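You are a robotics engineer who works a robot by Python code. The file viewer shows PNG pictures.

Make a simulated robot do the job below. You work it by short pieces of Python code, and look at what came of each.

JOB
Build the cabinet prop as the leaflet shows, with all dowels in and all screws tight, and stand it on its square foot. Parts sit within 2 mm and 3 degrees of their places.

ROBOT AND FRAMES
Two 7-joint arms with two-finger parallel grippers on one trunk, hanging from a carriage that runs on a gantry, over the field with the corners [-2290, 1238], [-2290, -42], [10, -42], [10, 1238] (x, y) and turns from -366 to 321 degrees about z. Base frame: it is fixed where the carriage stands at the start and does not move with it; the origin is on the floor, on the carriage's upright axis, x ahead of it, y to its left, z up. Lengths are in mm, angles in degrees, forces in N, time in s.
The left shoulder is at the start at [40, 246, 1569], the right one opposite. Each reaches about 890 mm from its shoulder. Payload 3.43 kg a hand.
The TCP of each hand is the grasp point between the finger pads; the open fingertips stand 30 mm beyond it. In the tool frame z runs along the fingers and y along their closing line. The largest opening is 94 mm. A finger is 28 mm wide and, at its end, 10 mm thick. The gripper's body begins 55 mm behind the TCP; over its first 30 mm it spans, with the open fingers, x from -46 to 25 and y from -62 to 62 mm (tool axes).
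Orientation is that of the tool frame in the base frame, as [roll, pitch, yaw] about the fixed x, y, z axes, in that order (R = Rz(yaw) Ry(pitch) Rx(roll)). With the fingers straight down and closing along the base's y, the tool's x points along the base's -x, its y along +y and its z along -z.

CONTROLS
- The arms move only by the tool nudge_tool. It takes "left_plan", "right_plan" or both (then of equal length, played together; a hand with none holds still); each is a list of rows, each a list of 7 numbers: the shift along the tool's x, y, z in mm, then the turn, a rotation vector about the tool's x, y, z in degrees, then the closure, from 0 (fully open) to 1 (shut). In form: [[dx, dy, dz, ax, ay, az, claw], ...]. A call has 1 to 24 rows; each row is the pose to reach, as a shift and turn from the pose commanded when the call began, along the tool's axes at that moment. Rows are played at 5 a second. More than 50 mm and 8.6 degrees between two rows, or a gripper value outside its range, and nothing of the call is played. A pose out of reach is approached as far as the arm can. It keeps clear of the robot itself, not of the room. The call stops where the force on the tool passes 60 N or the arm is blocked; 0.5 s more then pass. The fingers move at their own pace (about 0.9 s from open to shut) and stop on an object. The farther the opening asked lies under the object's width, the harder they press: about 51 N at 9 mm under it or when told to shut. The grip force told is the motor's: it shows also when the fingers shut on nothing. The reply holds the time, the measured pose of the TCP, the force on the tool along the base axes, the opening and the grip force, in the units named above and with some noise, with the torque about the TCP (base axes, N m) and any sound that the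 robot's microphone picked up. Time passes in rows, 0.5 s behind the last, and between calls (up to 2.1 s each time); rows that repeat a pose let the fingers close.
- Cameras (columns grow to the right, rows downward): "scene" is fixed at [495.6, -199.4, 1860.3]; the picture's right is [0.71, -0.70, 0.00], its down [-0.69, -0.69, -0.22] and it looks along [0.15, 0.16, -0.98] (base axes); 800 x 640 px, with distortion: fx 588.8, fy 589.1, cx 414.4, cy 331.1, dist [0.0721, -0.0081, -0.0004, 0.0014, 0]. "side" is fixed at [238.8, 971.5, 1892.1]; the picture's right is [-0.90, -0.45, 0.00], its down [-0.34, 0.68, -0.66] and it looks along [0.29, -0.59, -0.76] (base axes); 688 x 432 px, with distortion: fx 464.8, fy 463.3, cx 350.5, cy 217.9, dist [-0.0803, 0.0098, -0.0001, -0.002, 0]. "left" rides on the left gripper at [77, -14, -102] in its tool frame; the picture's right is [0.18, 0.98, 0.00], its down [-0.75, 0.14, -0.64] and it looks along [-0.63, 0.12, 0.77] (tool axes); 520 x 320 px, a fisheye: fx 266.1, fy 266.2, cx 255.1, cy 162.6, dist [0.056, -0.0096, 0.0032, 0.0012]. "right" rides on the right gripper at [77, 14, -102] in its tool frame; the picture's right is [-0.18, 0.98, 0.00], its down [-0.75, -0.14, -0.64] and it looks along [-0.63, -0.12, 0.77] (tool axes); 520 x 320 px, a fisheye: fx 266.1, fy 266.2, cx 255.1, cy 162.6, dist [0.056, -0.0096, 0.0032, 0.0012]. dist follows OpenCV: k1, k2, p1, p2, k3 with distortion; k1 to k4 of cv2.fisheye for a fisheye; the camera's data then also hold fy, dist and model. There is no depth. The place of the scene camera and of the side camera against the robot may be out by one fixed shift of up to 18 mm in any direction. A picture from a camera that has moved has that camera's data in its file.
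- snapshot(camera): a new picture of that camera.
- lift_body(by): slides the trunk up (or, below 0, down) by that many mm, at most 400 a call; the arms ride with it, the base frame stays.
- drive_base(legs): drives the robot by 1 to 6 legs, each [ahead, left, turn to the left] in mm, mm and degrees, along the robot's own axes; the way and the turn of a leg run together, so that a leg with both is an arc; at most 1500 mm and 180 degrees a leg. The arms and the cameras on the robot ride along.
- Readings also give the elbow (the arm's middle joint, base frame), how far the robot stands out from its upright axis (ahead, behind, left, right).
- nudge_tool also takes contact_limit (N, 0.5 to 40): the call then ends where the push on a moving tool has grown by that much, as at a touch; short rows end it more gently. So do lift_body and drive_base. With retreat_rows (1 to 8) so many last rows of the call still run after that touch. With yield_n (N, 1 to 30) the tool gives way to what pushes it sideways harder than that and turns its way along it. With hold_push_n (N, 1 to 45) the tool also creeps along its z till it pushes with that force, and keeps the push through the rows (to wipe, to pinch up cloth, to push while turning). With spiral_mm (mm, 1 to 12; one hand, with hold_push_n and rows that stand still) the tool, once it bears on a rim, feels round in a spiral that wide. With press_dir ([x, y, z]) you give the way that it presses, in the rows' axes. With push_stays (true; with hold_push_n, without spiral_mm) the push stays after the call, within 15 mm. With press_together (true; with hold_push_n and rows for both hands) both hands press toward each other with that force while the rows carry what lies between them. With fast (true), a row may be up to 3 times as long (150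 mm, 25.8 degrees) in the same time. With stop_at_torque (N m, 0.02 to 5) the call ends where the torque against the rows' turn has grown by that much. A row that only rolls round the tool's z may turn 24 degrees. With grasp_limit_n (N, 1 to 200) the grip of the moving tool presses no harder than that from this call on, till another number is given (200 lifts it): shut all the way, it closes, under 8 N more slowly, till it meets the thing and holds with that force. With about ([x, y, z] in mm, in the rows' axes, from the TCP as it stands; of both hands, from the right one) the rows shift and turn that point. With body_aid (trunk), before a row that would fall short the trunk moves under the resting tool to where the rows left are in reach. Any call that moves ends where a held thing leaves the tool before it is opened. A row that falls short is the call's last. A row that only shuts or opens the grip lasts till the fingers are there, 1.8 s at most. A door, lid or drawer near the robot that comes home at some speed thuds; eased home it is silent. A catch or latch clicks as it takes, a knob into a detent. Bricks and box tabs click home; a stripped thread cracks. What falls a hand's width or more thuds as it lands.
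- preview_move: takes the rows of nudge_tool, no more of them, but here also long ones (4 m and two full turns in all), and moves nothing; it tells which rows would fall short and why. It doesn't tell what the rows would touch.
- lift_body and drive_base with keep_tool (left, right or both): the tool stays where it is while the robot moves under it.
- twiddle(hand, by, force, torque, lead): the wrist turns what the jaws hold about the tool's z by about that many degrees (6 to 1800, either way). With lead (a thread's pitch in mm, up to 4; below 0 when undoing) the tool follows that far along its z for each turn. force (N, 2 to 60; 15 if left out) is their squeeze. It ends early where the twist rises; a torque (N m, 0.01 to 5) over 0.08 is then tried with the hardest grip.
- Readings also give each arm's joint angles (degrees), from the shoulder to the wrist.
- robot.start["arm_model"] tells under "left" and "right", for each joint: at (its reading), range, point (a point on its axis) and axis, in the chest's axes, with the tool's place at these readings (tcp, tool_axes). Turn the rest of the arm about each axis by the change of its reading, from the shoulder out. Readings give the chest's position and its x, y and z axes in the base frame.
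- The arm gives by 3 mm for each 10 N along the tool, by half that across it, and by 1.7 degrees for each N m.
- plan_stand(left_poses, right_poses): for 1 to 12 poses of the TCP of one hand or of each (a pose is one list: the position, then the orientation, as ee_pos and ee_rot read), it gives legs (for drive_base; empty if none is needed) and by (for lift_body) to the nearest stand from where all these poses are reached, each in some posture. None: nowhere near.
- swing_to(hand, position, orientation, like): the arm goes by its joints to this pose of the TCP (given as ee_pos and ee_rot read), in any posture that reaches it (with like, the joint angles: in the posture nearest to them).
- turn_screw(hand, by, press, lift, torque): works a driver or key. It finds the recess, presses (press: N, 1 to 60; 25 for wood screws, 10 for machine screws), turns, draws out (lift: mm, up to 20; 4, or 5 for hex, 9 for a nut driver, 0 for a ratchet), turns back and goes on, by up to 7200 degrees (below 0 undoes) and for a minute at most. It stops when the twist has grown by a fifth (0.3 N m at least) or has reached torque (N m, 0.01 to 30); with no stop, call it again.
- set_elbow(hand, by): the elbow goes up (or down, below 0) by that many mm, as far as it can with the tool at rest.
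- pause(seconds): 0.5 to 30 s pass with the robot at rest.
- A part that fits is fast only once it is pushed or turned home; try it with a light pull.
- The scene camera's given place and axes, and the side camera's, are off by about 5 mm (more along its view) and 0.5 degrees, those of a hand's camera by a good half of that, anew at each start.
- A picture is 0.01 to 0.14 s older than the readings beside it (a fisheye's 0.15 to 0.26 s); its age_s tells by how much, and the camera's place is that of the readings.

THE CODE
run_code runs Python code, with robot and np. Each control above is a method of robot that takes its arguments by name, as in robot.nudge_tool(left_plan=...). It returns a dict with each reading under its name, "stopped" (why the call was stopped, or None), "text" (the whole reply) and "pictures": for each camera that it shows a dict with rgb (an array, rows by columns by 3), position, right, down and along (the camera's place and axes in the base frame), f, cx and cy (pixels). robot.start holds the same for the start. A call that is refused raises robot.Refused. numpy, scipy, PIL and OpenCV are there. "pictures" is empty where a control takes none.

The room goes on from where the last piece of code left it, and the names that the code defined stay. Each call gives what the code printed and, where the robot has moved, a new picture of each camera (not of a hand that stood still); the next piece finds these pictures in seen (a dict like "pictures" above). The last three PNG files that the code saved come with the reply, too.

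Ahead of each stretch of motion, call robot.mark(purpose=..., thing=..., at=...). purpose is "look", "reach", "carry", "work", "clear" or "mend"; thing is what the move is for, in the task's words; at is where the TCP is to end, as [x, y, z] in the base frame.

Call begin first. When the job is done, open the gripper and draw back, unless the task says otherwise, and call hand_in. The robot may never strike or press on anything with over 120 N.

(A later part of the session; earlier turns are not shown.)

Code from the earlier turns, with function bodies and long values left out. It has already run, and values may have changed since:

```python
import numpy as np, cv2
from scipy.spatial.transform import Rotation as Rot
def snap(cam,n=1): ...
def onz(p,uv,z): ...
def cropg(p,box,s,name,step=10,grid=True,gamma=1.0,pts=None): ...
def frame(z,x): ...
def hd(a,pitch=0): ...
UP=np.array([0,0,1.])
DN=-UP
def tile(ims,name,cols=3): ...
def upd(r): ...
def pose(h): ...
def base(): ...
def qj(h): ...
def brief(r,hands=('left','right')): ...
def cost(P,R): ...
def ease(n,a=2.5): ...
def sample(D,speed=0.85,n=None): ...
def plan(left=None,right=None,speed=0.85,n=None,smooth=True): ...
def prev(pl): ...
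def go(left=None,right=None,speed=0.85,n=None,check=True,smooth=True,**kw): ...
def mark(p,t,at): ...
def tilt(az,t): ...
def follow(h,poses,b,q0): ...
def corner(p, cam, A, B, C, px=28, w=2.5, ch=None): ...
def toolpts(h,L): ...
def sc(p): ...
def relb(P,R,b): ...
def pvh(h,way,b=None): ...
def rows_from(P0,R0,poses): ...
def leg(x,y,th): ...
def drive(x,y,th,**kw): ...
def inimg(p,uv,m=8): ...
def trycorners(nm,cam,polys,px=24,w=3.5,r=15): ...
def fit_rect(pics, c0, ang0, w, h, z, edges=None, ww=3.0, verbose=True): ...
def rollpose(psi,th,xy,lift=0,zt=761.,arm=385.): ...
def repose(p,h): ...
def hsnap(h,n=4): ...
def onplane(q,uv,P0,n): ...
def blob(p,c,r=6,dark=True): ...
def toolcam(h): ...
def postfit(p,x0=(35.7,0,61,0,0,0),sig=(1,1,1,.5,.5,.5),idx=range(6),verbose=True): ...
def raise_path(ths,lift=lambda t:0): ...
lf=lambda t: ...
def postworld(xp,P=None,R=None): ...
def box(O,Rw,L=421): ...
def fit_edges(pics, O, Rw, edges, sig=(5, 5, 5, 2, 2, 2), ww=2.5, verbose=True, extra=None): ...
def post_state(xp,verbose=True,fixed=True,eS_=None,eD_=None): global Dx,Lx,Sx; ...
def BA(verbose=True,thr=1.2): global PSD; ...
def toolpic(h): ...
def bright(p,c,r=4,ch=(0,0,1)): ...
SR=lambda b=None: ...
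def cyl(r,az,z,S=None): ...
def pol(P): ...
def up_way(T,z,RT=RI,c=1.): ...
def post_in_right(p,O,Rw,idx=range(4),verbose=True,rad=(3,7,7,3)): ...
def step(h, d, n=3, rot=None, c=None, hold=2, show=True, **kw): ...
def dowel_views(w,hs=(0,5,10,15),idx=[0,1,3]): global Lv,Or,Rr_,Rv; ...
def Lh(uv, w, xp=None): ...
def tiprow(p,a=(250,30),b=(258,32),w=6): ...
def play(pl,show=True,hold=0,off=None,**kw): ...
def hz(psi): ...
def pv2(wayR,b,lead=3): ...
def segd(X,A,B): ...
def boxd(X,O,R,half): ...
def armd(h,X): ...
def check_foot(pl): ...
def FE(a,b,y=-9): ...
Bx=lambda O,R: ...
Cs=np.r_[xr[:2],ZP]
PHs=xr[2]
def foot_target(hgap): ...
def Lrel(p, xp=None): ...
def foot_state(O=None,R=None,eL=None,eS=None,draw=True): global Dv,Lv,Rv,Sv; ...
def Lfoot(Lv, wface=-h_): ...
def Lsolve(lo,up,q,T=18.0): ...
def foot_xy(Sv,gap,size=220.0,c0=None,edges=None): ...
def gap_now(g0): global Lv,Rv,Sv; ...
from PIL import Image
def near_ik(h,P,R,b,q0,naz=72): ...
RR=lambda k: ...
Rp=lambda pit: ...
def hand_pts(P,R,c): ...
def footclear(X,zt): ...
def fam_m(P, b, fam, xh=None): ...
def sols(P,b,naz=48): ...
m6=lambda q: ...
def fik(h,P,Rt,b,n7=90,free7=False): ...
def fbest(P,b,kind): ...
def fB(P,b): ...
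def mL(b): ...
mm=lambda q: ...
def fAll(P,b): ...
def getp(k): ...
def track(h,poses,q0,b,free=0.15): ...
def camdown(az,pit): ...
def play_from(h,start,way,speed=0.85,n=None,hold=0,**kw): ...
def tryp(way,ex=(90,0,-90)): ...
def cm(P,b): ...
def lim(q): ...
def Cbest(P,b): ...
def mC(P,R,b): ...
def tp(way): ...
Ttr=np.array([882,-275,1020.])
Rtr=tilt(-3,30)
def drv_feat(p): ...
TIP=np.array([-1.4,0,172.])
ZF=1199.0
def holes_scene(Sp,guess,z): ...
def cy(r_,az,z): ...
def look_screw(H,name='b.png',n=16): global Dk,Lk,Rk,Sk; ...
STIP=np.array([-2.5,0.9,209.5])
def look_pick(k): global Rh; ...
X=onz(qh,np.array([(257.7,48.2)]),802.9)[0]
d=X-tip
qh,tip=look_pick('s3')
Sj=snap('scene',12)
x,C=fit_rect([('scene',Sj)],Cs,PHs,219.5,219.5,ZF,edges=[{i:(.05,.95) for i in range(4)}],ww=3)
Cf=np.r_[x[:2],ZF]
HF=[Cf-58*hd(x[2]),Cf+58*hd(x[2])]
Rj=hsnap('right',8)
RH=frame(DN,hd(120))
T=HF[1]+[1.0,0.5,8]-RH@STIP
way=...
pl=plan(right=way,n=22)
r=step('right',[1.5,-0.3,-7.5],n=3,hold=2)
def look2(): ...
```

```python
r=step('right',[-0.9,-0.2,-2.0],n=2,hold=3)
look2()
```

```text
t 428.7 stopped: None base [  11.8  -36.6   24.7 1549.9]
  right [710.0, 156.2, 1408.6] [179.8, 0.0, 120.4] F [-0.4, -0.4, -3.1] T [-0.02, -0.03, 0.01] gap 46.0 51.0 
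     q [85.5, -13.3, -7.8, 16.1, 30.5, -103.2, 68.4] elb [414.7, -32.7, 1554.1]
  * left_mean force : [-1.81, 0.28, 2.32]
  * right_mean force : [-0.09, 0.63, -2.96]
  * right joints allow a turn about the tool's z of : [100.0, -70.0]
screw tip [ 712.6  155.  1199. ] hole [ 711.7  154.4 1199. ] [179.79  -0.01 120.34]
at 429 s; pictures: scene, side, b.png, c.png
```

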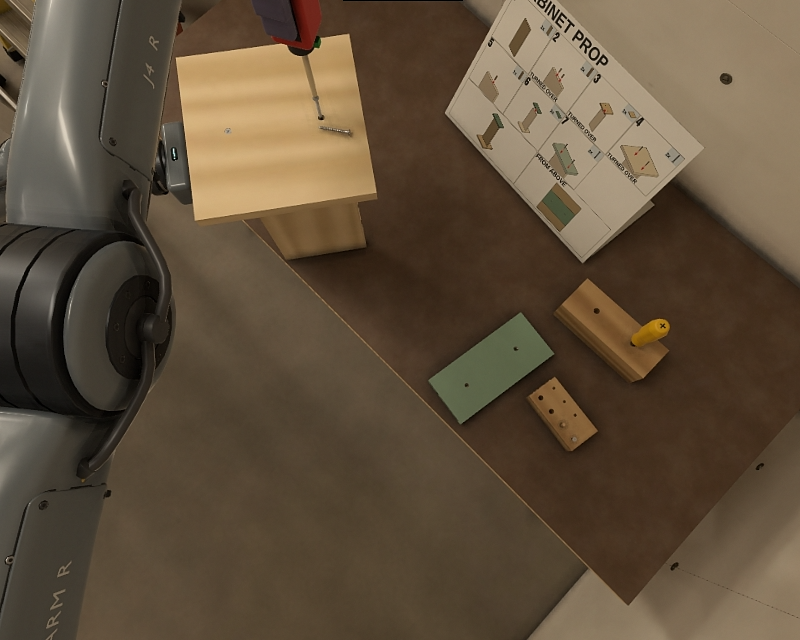

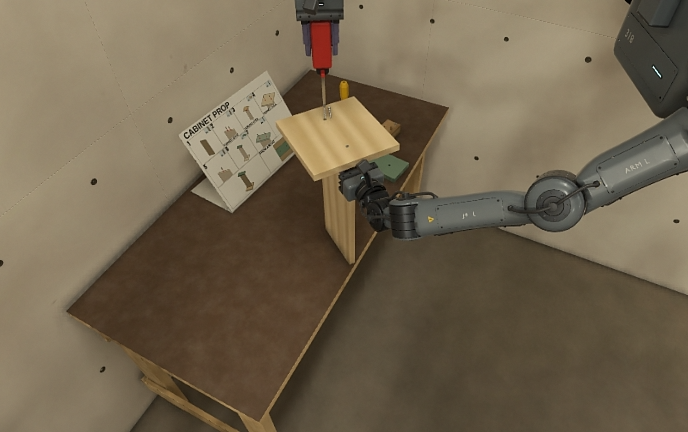

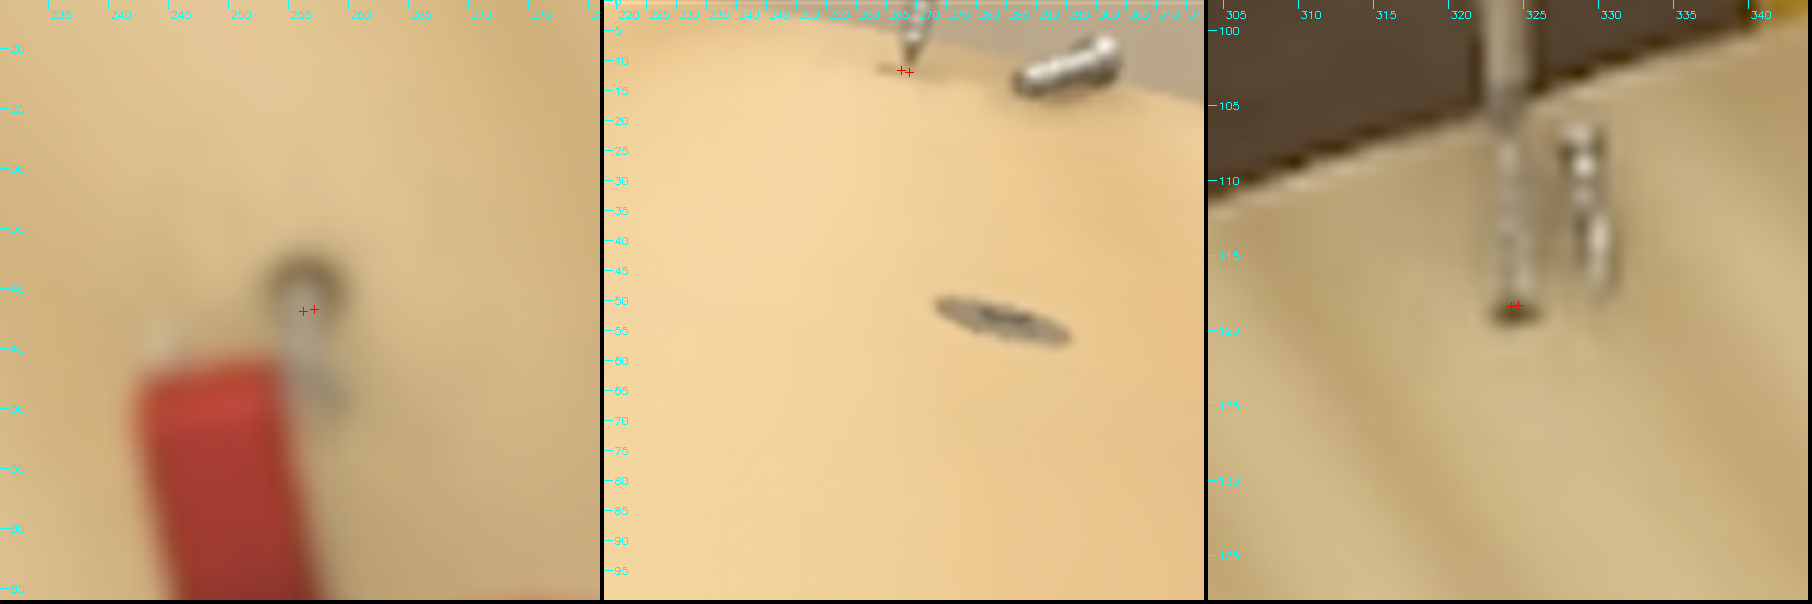

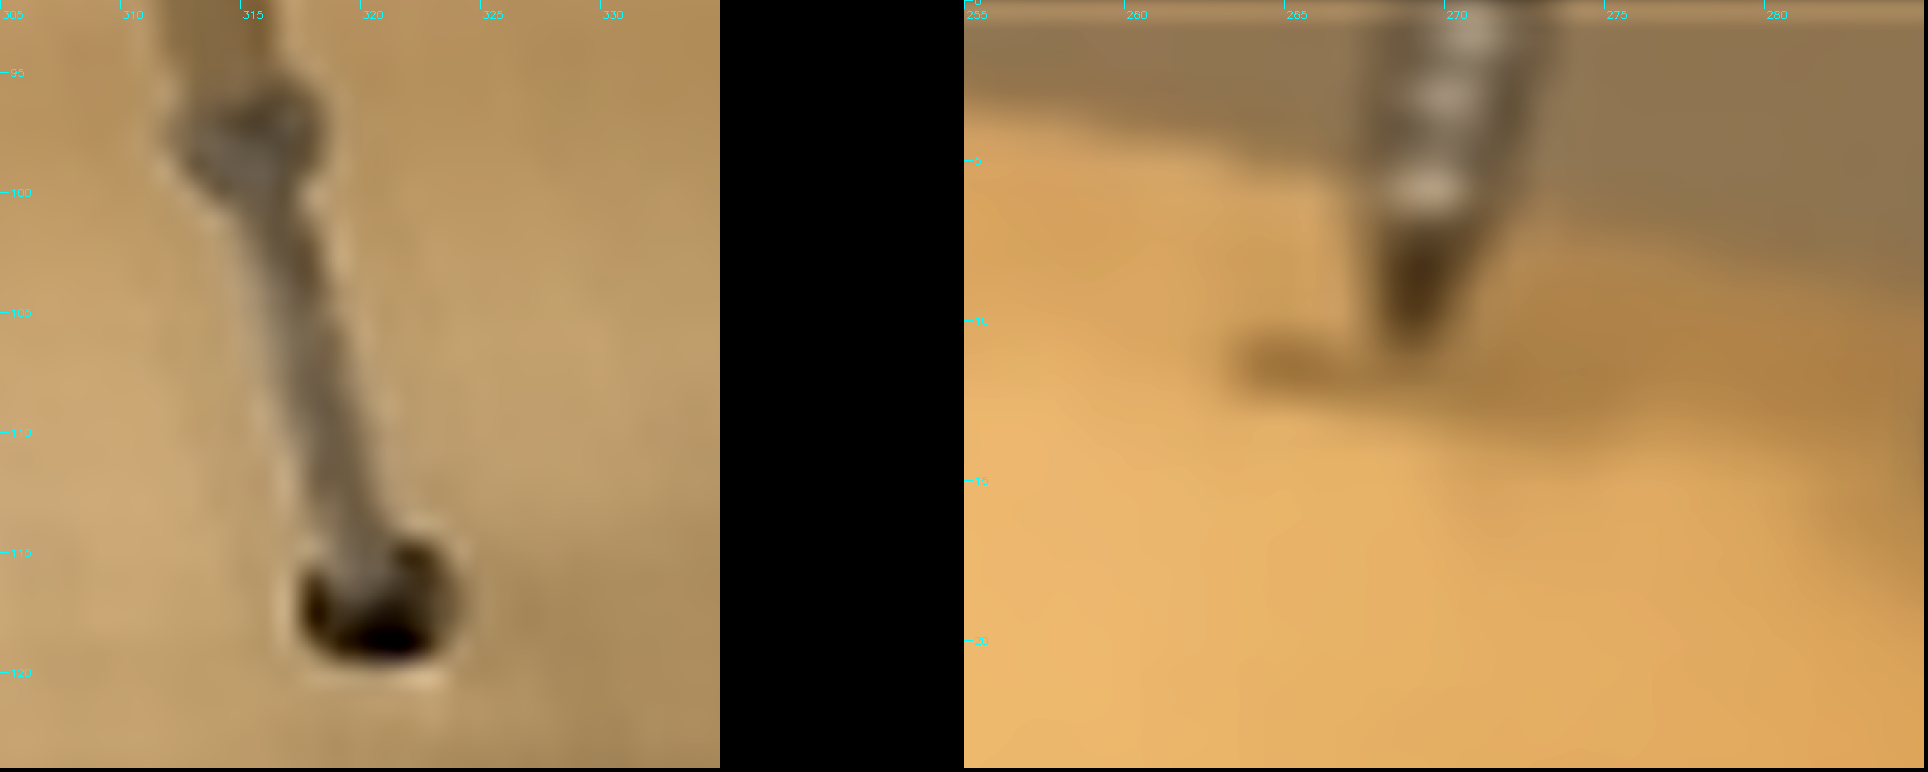

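```python
r=step('right',[0.15,-0.3,-6.0],n=6,hold=2,contact_limit=2.5)
look2()
```

```text
t 430.5 stopped: None base [  11.8  -36.6   24.7 1549.9]
  right [710.1, 154.8, 1401.9] [179.8, 0.0, 120.3] F [-0.6, -0.5, -3.3] T [-0.01, -0.01, -0.01] gap 46.0 49.9 
     q [84.6, -13.3, -8.1, 16.7, 31.6, -103.1, 67.4] elb [415.1, -34.9, 1550.2]
  * left_mean force : [-1.68, 0.66, 2.52]
  * right_mean force : [-0.26, 0.43, -3.04]
  * right joints allow a turn about the tool's z of : [100.0, -70.0]
screw tip [ 712.7  153.8 1192.4] hole [ 711.7  154.4 1199. ] [179.81  -0.03 120.29]
at 431 s; pictures: scene, right, side, b.png, c.png
```

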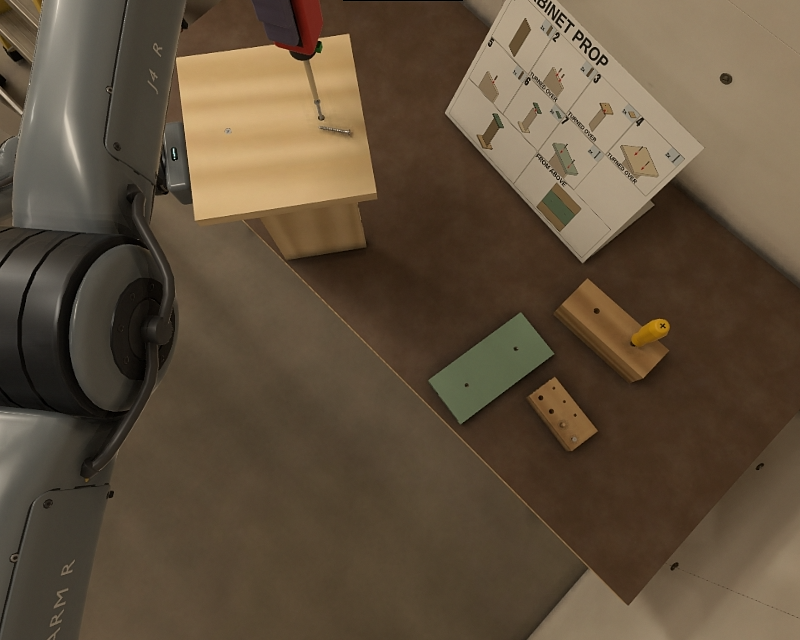

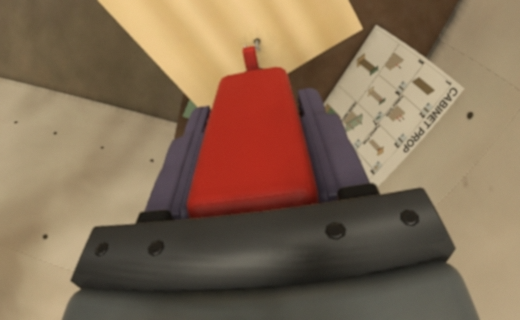

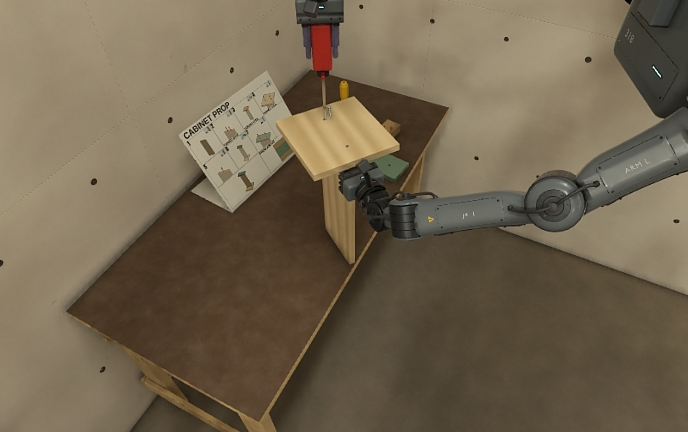

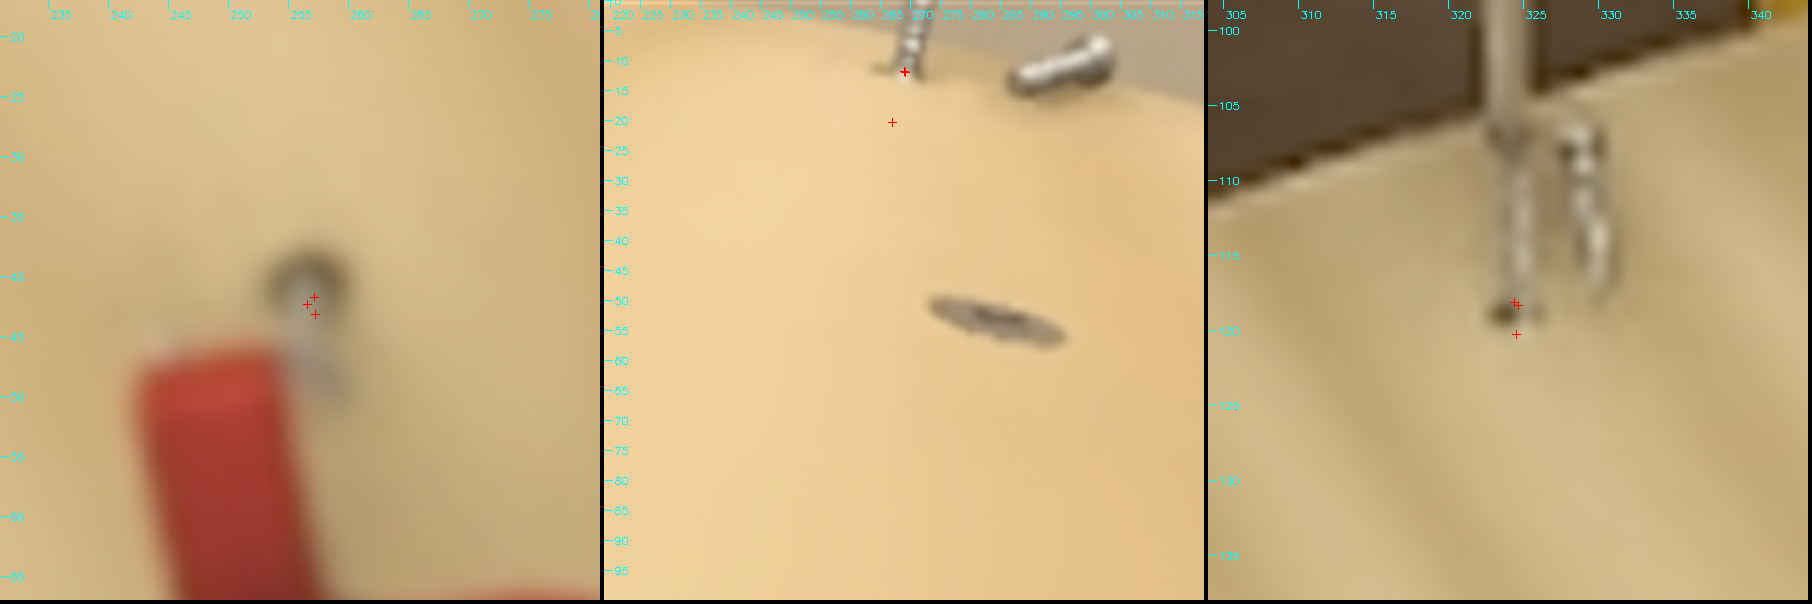

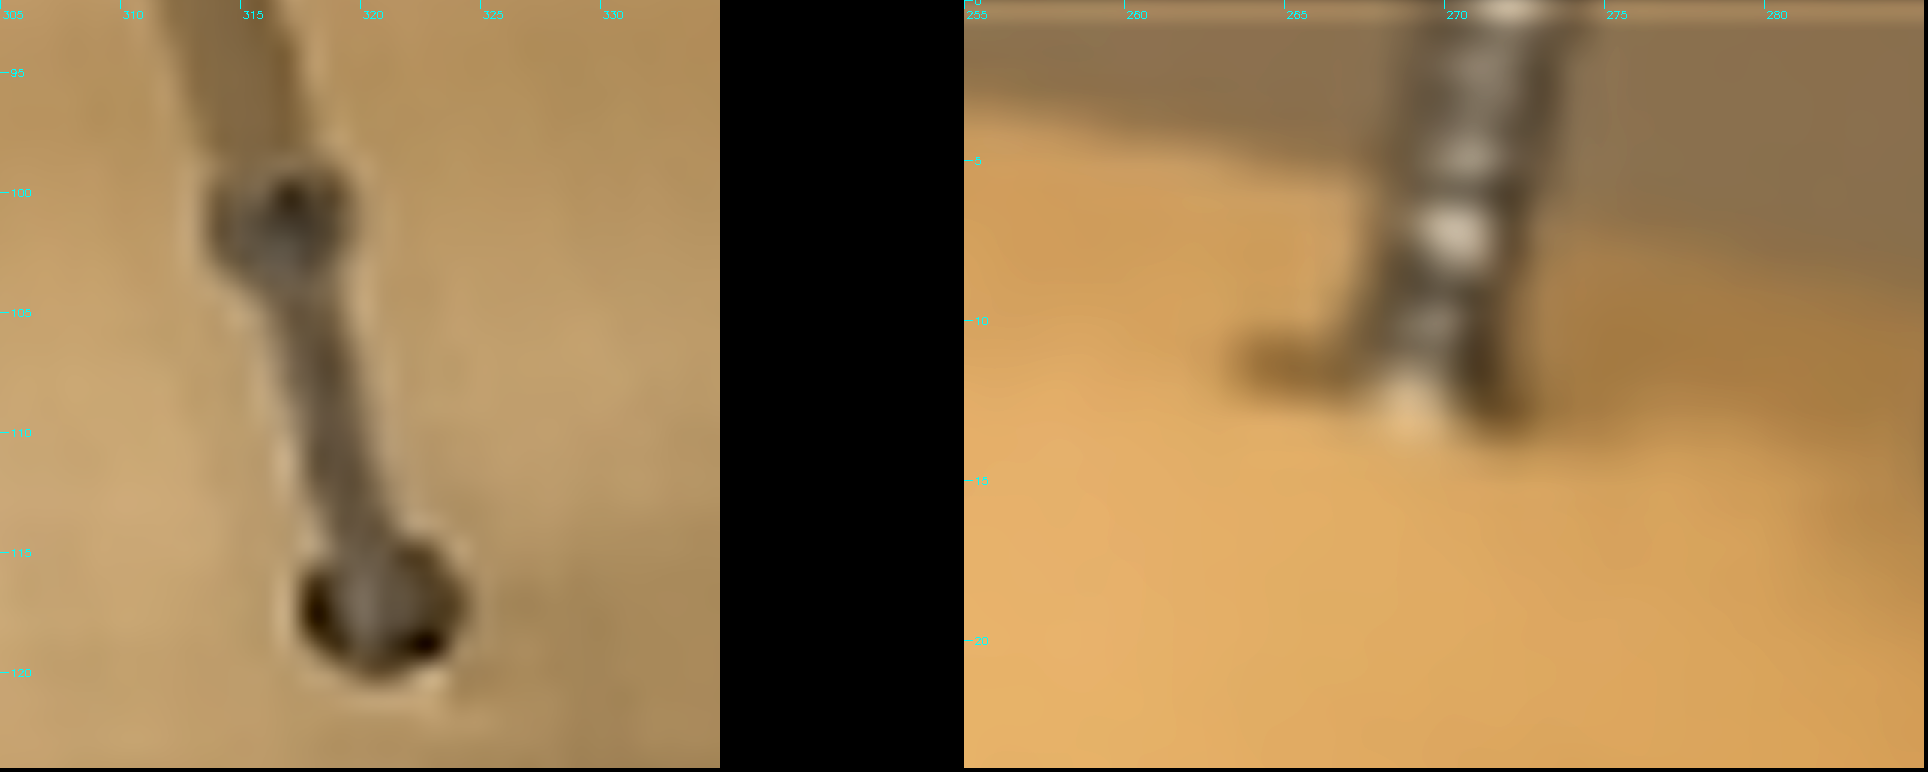

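```python
r=step('right',[0.3,0.15,-10.0],n=7,hold=1,contact_limit=2.5)
look2()
```

```text
t 432.4 stopped: None base [  11.8  -36.6   24.7 1549.9]
  right [710.2, 156.3, 1391.3] [179.8, 0.0, 120.3] F [-0.3, 0.0, -3.0] T [0.0, 0.01, 0.02] gap 46.0 50.9 
     q [83.7, -13.3, -7.9, 16.8, 31.7, -102.2, 67.3] elb [415.4, -35.3, 1543.1]
  * right joints allow a turn about the tool's z of : [100.0, -70.0]
screw tip [ 712.9  155.  1181.9] hole [ 711.7  154.4 1199. ] [179.8   -0.01 120.25]
at 432 s; pictures: scene, right, side, b.png, c.png
```

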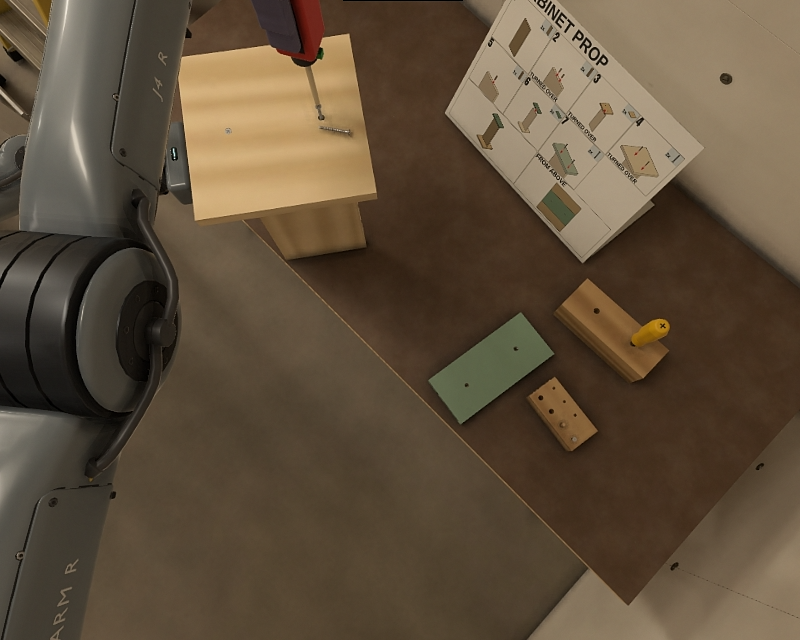

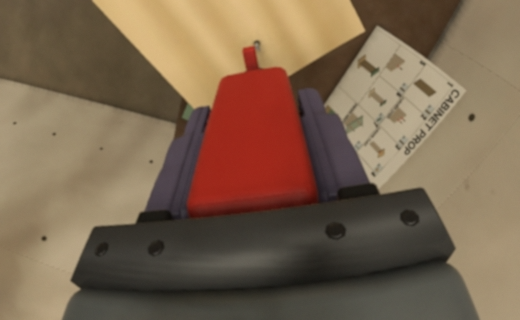

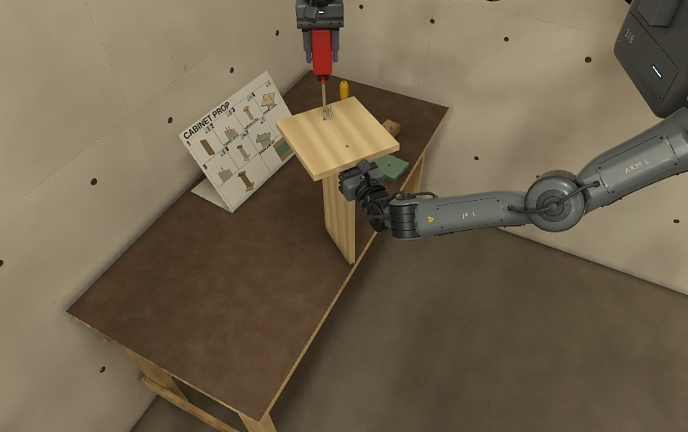

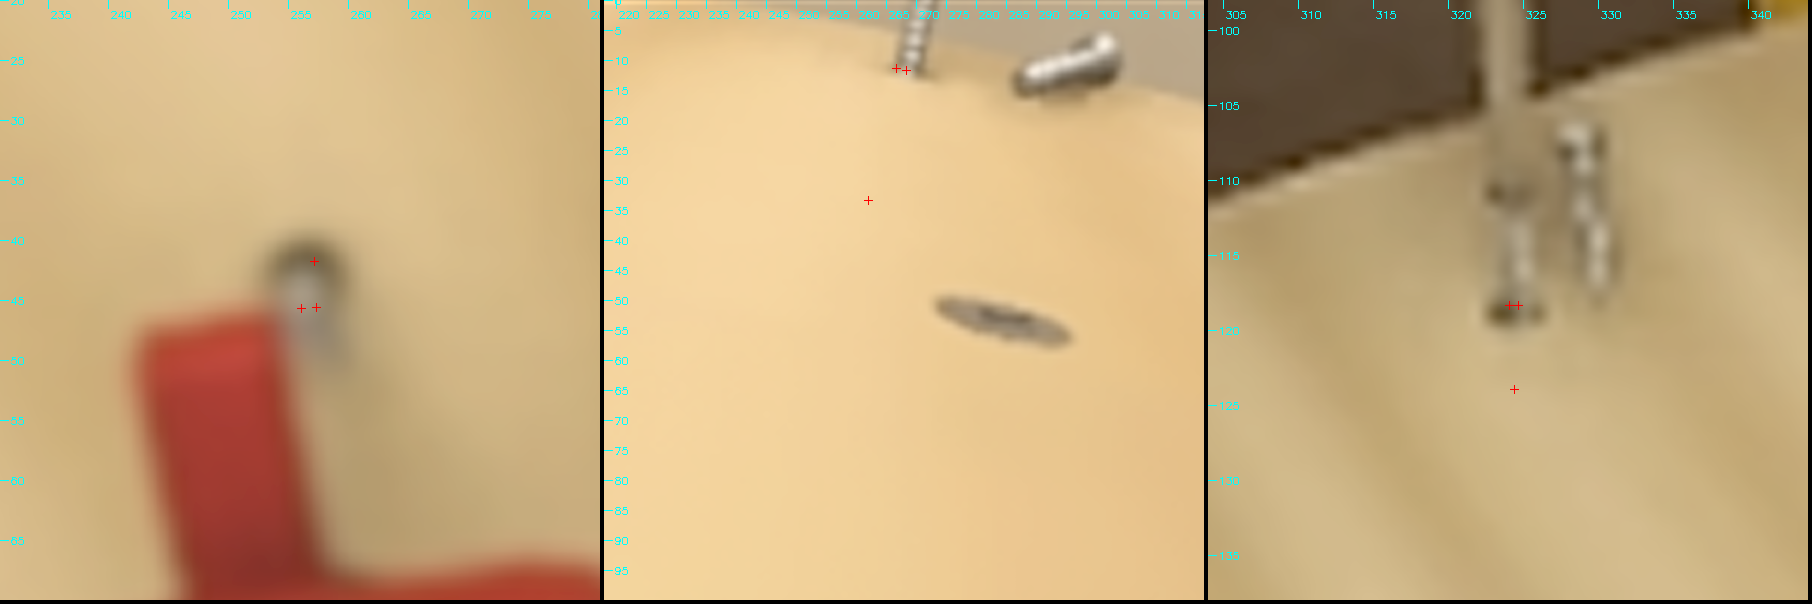

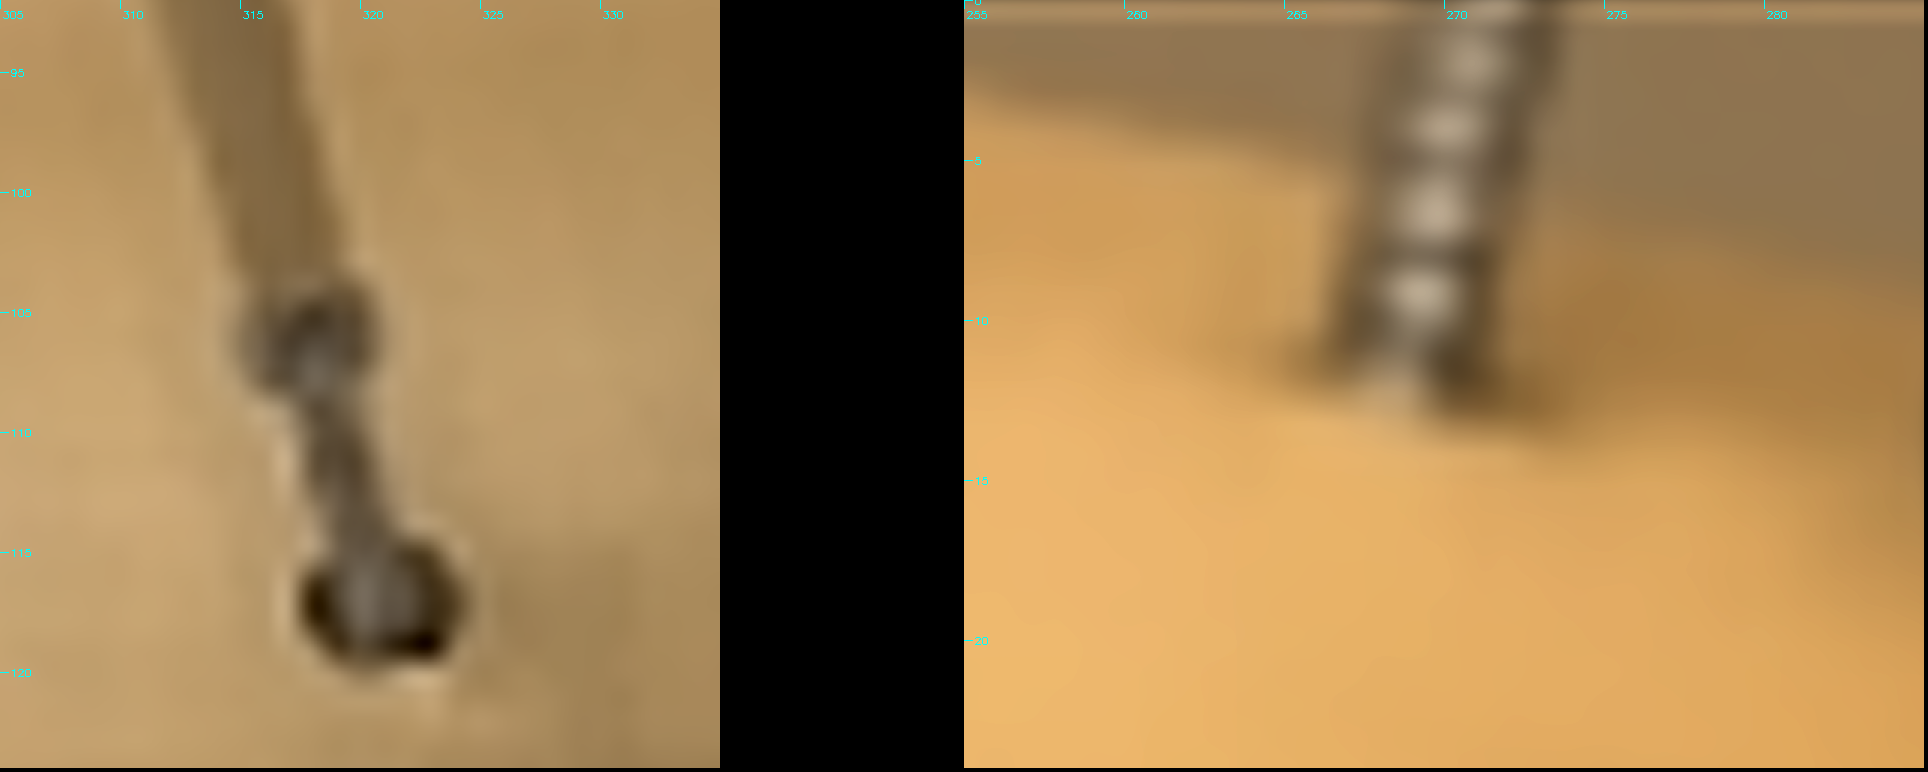

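```python
mark('work','screw',pose('right')[0]-[0,0,22])
r=upd(robot.turn_screw(hand='right',by=7200,press=25,lift=4));brief(r)
look2()
```

```text
t 461.4 stopped: the driver has come to a stand: the screw is home, or wants a harder push base [  11.8  -36.6   24.7 1550. ]
  left [626.1, 215.5, 1143.1] [-0.2, -88.8, 145.0] F [-0.9, 0.6, 0.0] T [-0.06, -0.16, -0.07] gap 22.4 50.6 
     q [41.8, 4.6, -41.1, 33.3, -30.8, 36.5, -166.9] elb [161.5, 310.5, 1312.1]
  right [708.3, 153.4, 1368.9] [179.2, -0.4, 121.7] F [0.1, -0.1, -4.0] T [0.04, -0.11, -0.01] gap 46.0 50.4 
     q [79.8, -13.3, -9.5, 20.6, 37.4, -102.0, 60.9] elb [412.7, -35.8, 1519.5]
  * turned : 0.0
screw tip [ 712.3  154.7 1159.6] hole [ 711.7  154.4 1199. ] [179.15  -0.4  121.7 ]
at 461 s; pictures: scene, right, left, side, b.png, c.png
```

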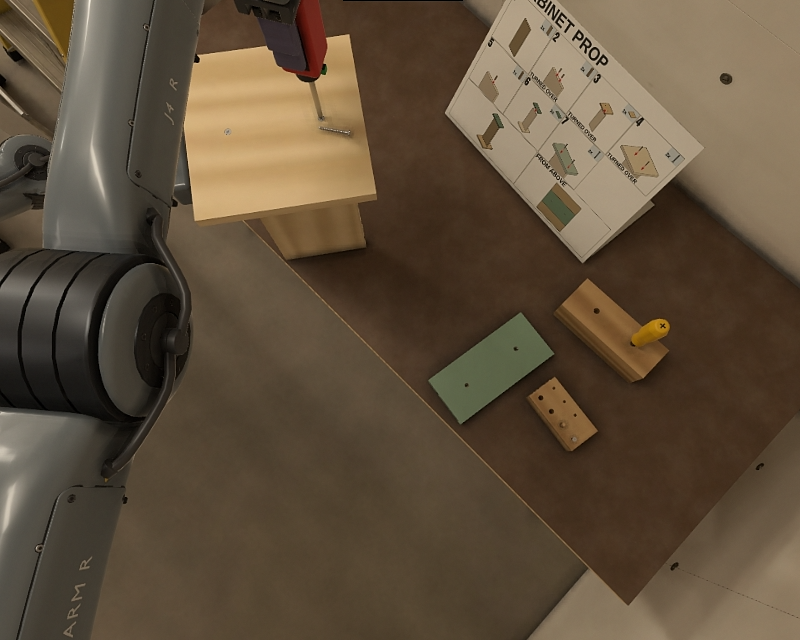

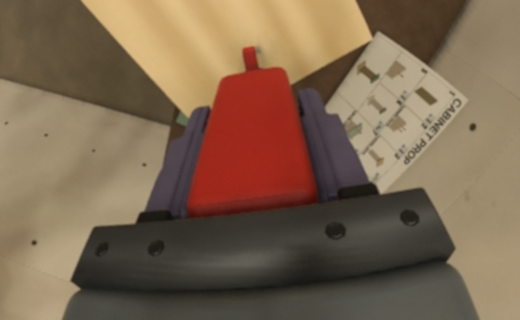

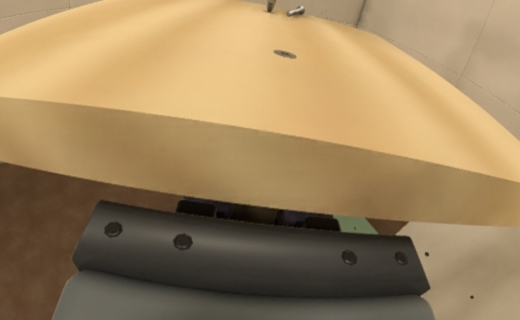

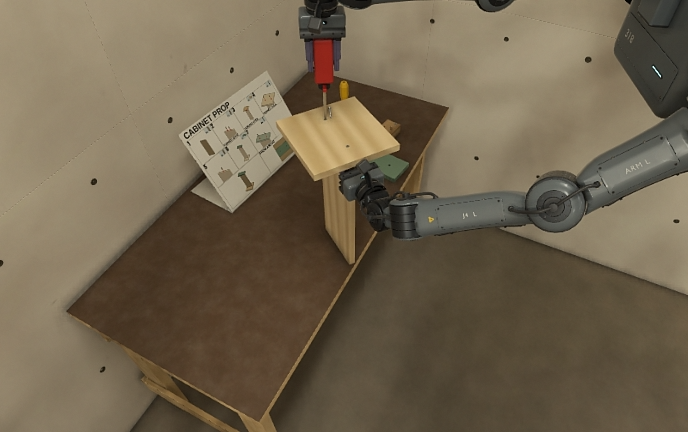

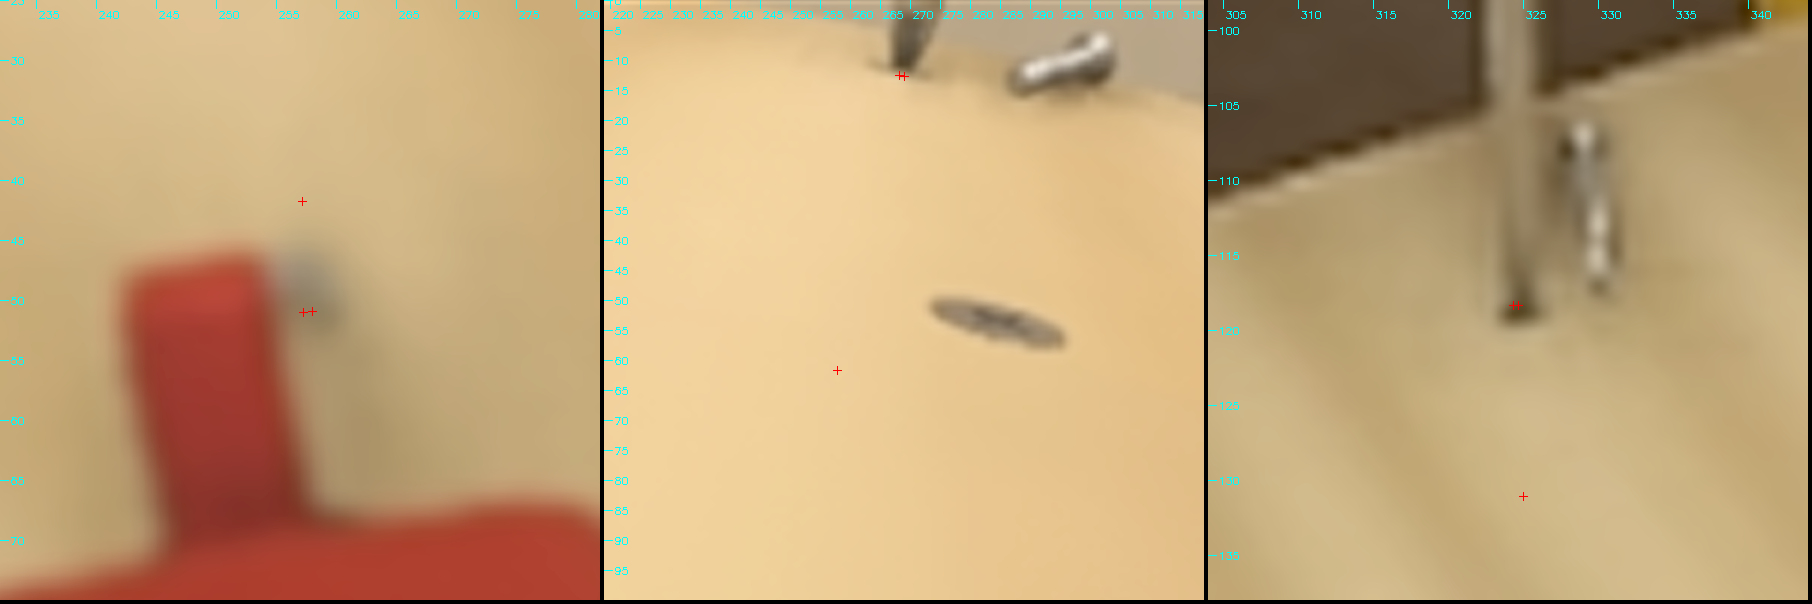

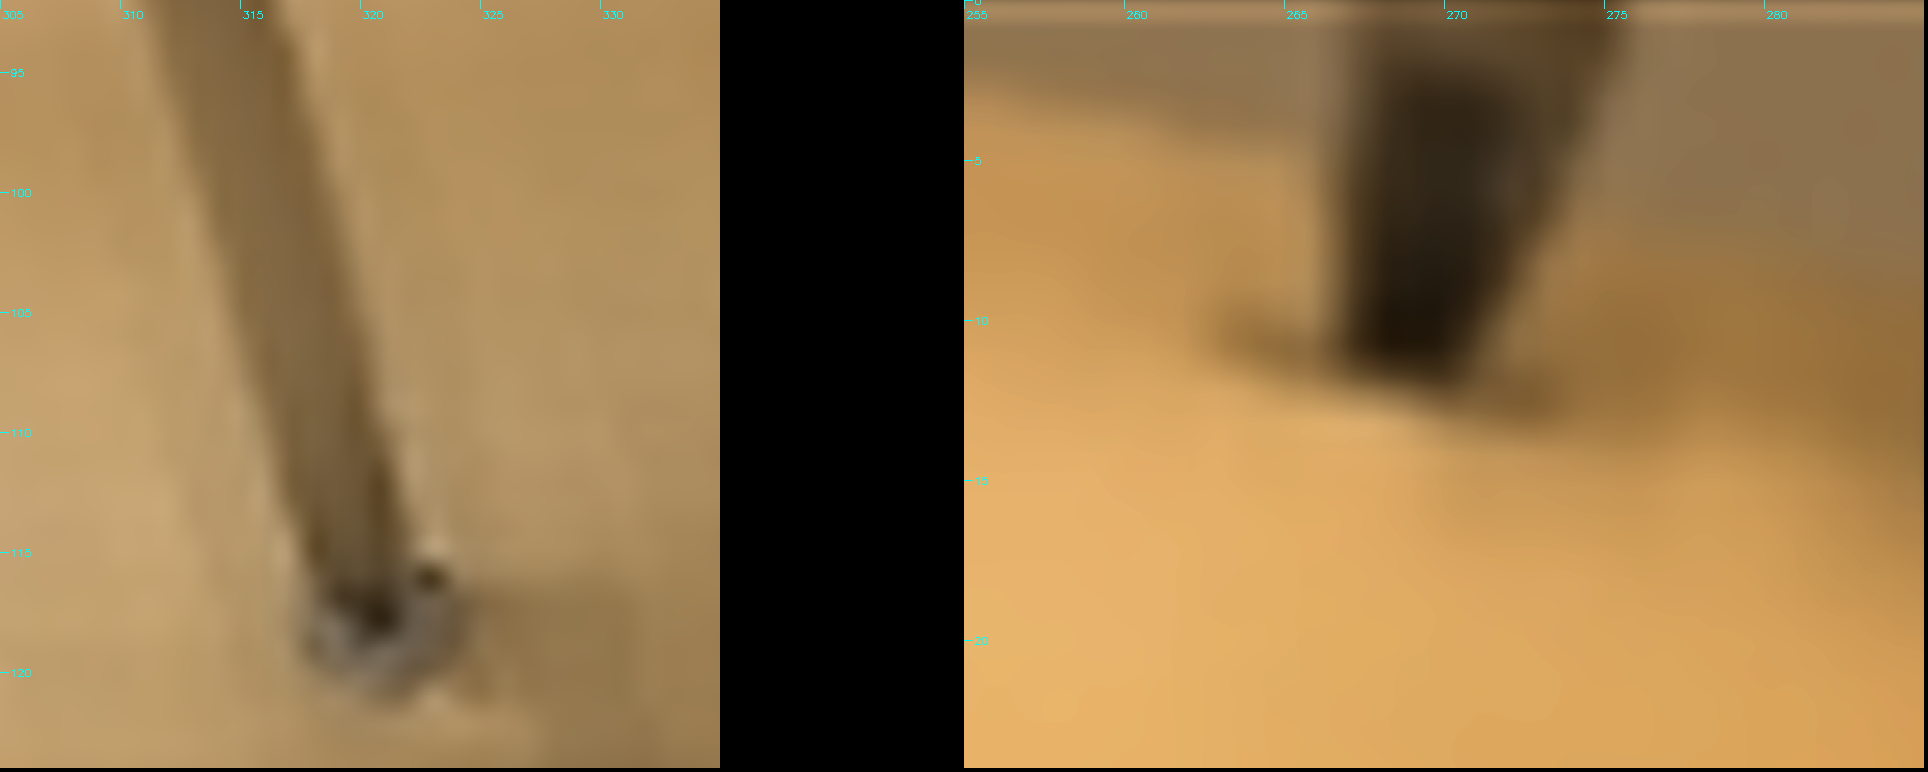

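```python
Image.fromarray(cropg(Sk,(305,105,365,145),16,None,step=5)).save('c.png')
def fams(P,R,b,h='right',n=120):
    s=fik(h,P,R,b,n);o={}
    for k,m in (('A',(s[:,5]>0)&(s[:,0]<80)),('B',(s[:,5]>0)&(s[:,0]>=80)),('C',(s[:,5]<=0)&(np.abs(s[:,2])<100)&(s[:,0]<130))):
        o[k]=int(s[m][:,7].max()) if m.any() else -1
    return o
Q=np.array([716,124,1202.]);uh=-53
def pinchR(al,uh,case):
    z=-UP*np.cos(np.radians(al))-hd(uh)*np.sin(np.radians(al));return frame(z,-hd(uh) if case=='A' else hd(uh))
for case in 'AB':
  for al in (0,20,30,45):
    R=pinchR(al,uh,case);P=Q-R@[-14 if case=='A' else 14,0,28]
    print(case,al,[ (b[2],b[3],tuple(fams(P,R,b).values())) for b in ((10,-42,54,1170),(10,-42,54,1280),(10,-42,40,1350),(10,-42,30,1300),(10,-42,30,1400),(10,40,20,1250),(10,40,20,1400))])
print('block insertion')
for al in (20,30,45):
  for az in (-30,0,30):
    R=camdown(az,-al);P=np.array([770,-312,828.])-R@[-14,0,28]
    print(al,az,[ (b[2],b[3],tuple(fams(P,R,b).values())) for b in ((10,-42,54,1170),(10,-42,54,1280),(10,-42,30,1170),(10,-42,30,1300),(10,40,20,1170),(10,40,20,1250),(10,40,20,1400))])
```

```text
A 0 [(54, 1170, (-1, -1, -1)), (54, 1280, (0, 16, -1)), (40, 1350, (-1, 8, -1)), (30, 1300, (-1, -1, 0)), (30, 1400, (-1, -1, 7)), (20, 1250, (-1, -1, 0)), (20, 1400, (-1, -1, 4))]
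A 20 [(54, 1170, (4, -1, -1)), (54, 1280, (9, 5, -1)), (40, 1350, (-1, 10, -1)), (30, 1300, (-1, -1, 0)), (30, 1400, (-1, 0, 5)), (20, 1250, (-1, -1, 0)), (20, 1400, (-1, -1, 2))]
A 30 [(54, 1170, (10, -1, -1)), (54, 1280, (14, 3, -1)), (40, 1350, (-1, 13, -1)), (30, 1300, (-1, -1, 0)), (30, 1400, (-1, 5, 4)), (20, 1250, (-1, 2, 1)), (20, 1400, (-1, 0, 3))]
A 45 [(54, 1170, (18, 5, -1)), (54, 1280, (22, 7, -1)), (40, 1350, (5, 16, -1)), (30, 1300, (-1, 13, -1)), (30, 1400, (-1, 12, 2)), (20, 1250, (-1, -1, -1)), (20, 1400, (-1, 11, 6))]
B 0 [(54, 1170, (-1, -1, -1)), (54, 1280, (0, 16, -1)), (40, 1350, (-1, 8, -1)), (30, 1300, (-1, -1, 0)), (30, 1400, (-1, -1, 7)), (20, 1250, (-1, -1, 0)), (20, 1400, (-1, -1, 4))]
B 20 [(54, 1170, (4, -1, -1)), (54, 1280, (9, 5, -1)), (40, 1350, (-1, 10, -1)), (30, 1300, (-1, -1, 0)), (30, 1400, (-1, 0, 5)), (20, 1250, (-1, -1, 0)), (20, 1400, (-1, -1, 2))]
B 30 [(54, 1170, (10, -1, -1)), (54, 1280, (14, 3, -1)), (40, 1350, (-1, 13, -1)), (30, 1300, (-1, -1, 0)), (30, 1400, (-1, 5, 4)), (20, 1250, (-1, 2, 1)), (20, 1400, (-1, 0, 3))]
B 45 [(54, 1170, (18, 5, -1)), (54, 1280, (22, 7, -1)), (40, 1350, (5, 16, -1)), (30, 1300, (-1, 13, -1)), (30, 1400, (-1, 12, 2)), (20, 1250, (-1, -1, -1)), (20, 1400, (-1, 11, 6))]
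block insertion
20 -30 [(54, 1170, (-1, -1, 35)), (54, 1280, (-1, -1, 38)), (30, 1170, (-1, -1, 38)), (30, 1300, (2, -1, 46)), (20, 1170, (-1, -1, 50)), (20, 1250, (-1, -1, 53)), (20, 1400, (28, -1, 31))]
20 0 [(54, 1170, (-1, -1, 32)), (54, 1280, (-1, -1, 33)), (30, 1170, (-1, -1, 43)), (30, 1300, (-1, -1, 56)), (20, 1170, (-1, -1, 52)), (20, 1250, (-1, -1, 64)), (20, 1400, (37, -1, 29))]
20 30 [(54, 1170, (32, 9, 27)), (54, 1280, (36, 1, 23)), (30, 1170, (46, -1, 51)), (30, 1300, (62, -1, 36)), (20, 1170, (67, 9, 33)), (20, 1250, (61, -1, 28)), (20, 1400, (-1, -1, -1))]
30 -30 [(54, 1170, (-1, -1, 34)), (54, 1280, (-1, -1, 40)), (30, 1170, (-1, -1, 42)), (30, 1300, (-1, -1, 52)), (20, 1170, (-1, -1, 53)), (20, 1250, (-1, -1, 58)), (20, 1400, (21, -1, 44))]
30 0 [(54, 1170, (-1, -1, 34)), (54, 1280, (-1, -1, 35)), (30, 1170, (-1, -1, 40)), (30, 1300, (-1, -1, 59)), (20, 1170, (-1, -1, 50)), (20, 1250, (-1, -1, 61)), (20, 1400, (-1, -1, 46))]
30 30 [(54, 1170, (19, 15, 28)), (54, 1280, (34, 5, 34)), (30, 1170, (23, -1, 51)), (30, 1300, (68, -1, 48)), (20, 1170, (64, 26, 39)), (20, 1250, (65, -1, 37)), (20, 1400, (-1, -1, -1))]
45 -30 [(54, 1170, (-1, -1, 35)), (54, 1280, (-1, -1, 42)), (30, 1170, (-1, -1, 37)), (30, 1300, (-1, -1, 53)), (20, 1170, (-1, -1, 45)), (20, 1250, (-1, -1, 56)), (20, 1400, (-1, -1, 49))]
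45 0 [(54, 1170, (-1, -1, 32)), (54, 1280, (-1, -1, 38)), (30, 1170, (-1, -1, 43)), (30, 1300, (-1, -1, 58)), (20, 1170, (-1, -1, 53)), (20, 1250, (-1, -1, 61)), (20, 1400, (-1, -1, 51))]
45 30 [(54, 1170, (30, 17, 31)), (54, 1280, (13, 11, 42)), (30, 1170, (50, -1, 50)), (30, 1300, (67, 7, 64)), (20, 1170, (59, 28, 40)), (20, 1250, (67, 14, 42)), (20, 1400, (30, -1, 30))]
at 461 s; pictures: c.png
```

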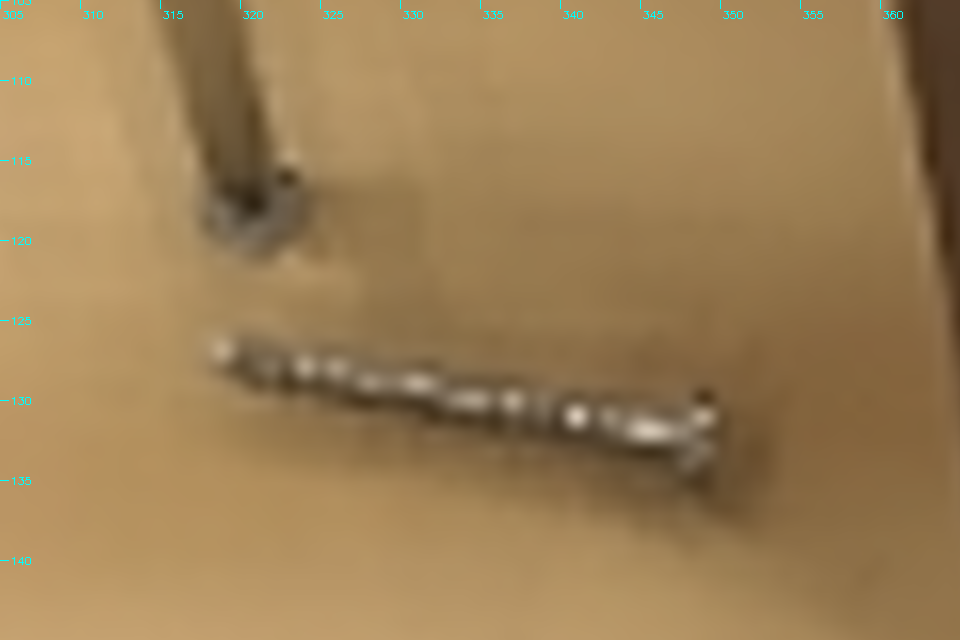

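```python
P,R=pose('right');dzc=base()[3]-1170
Tup=Ttr+[0,0,dzc+4]
Rm=lambda yaw,t,az:Rot.from_rotvec(-np.radians(t)*hd(az+90)).as_matrix()@frame(DN,hd(yaw))
way=[(P+[0,0,20],R,1.),(cy(686,29,1404),Rm(126,1,29),1.),(cy(704,15,1404),Rm(148,14,12),1.),(Tup,Rtr,1.)]
pl=plan(right=way,n=18);print([round(footclear(np.array([p+R_@TIP]),ZF)) for p,R_,c in pl['right']]);print(np.round(Rm(177,30,-3)-Rtr,3).max())
mark('carry','electric driver',Ttr)
r=go(right=way,n=18)
if r is not None and not r['stopped']:
    r=upd(robot.lift_body(by=-float(base()[3]-1172),keep_tool='left'));brief(r)
```

```text
[10, 26, 31, 36, 58, 87, 118, 148, 178, 207, 238, 268, 298, 329, 359, 388, 411, 423]
-0.0
t 465.5 stopped: None base [  11.7  -36.6   24.7 1549.9]
  right [882.8, -273.3, 1405.1] [-179.9, 30.0, 176.9] F [-0.6, -0.3, -2.8] T [-0.03, 0.03, 0.0] gap 46.0 50.1 
     q [59.0, 22.9, 11.5, 58.4, 9.3, -90.1, -6.6] elb [461.6, -254.1, 1416.4]
  * right joints allow a turn about the tool's z of : [330.0, -250.0]
t 471.8 stopped: None base [  11.8  -36.6   24.7 1171.1]
  left [626.6, 215.6, 1142.3] [118.1, -89.8, 26.8] F [-1.1, 0.3, 0.4] T [0.27, 0.47, 0.01] gap 22.4 50.7 
     q [51.3, 12.5, -23.7, 85.1, -46.9, -8.2, -132.0] elb [170.6, 373.0, 986.0]
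  right [882.9, -273.5, 1027.7] [-179.9, 29.9, 176.8] F [0.3, 0.2, -4.0] T [0.0, 0.0, -0.01] gap 46.0 50.5 
     q [59.0, 22.9, 11.5, 58.4, 9.2, -90.1, -6.4] elb [461.7, -254.5, 1039.0]
at 472 s; pictures: scene, right, left, side
```

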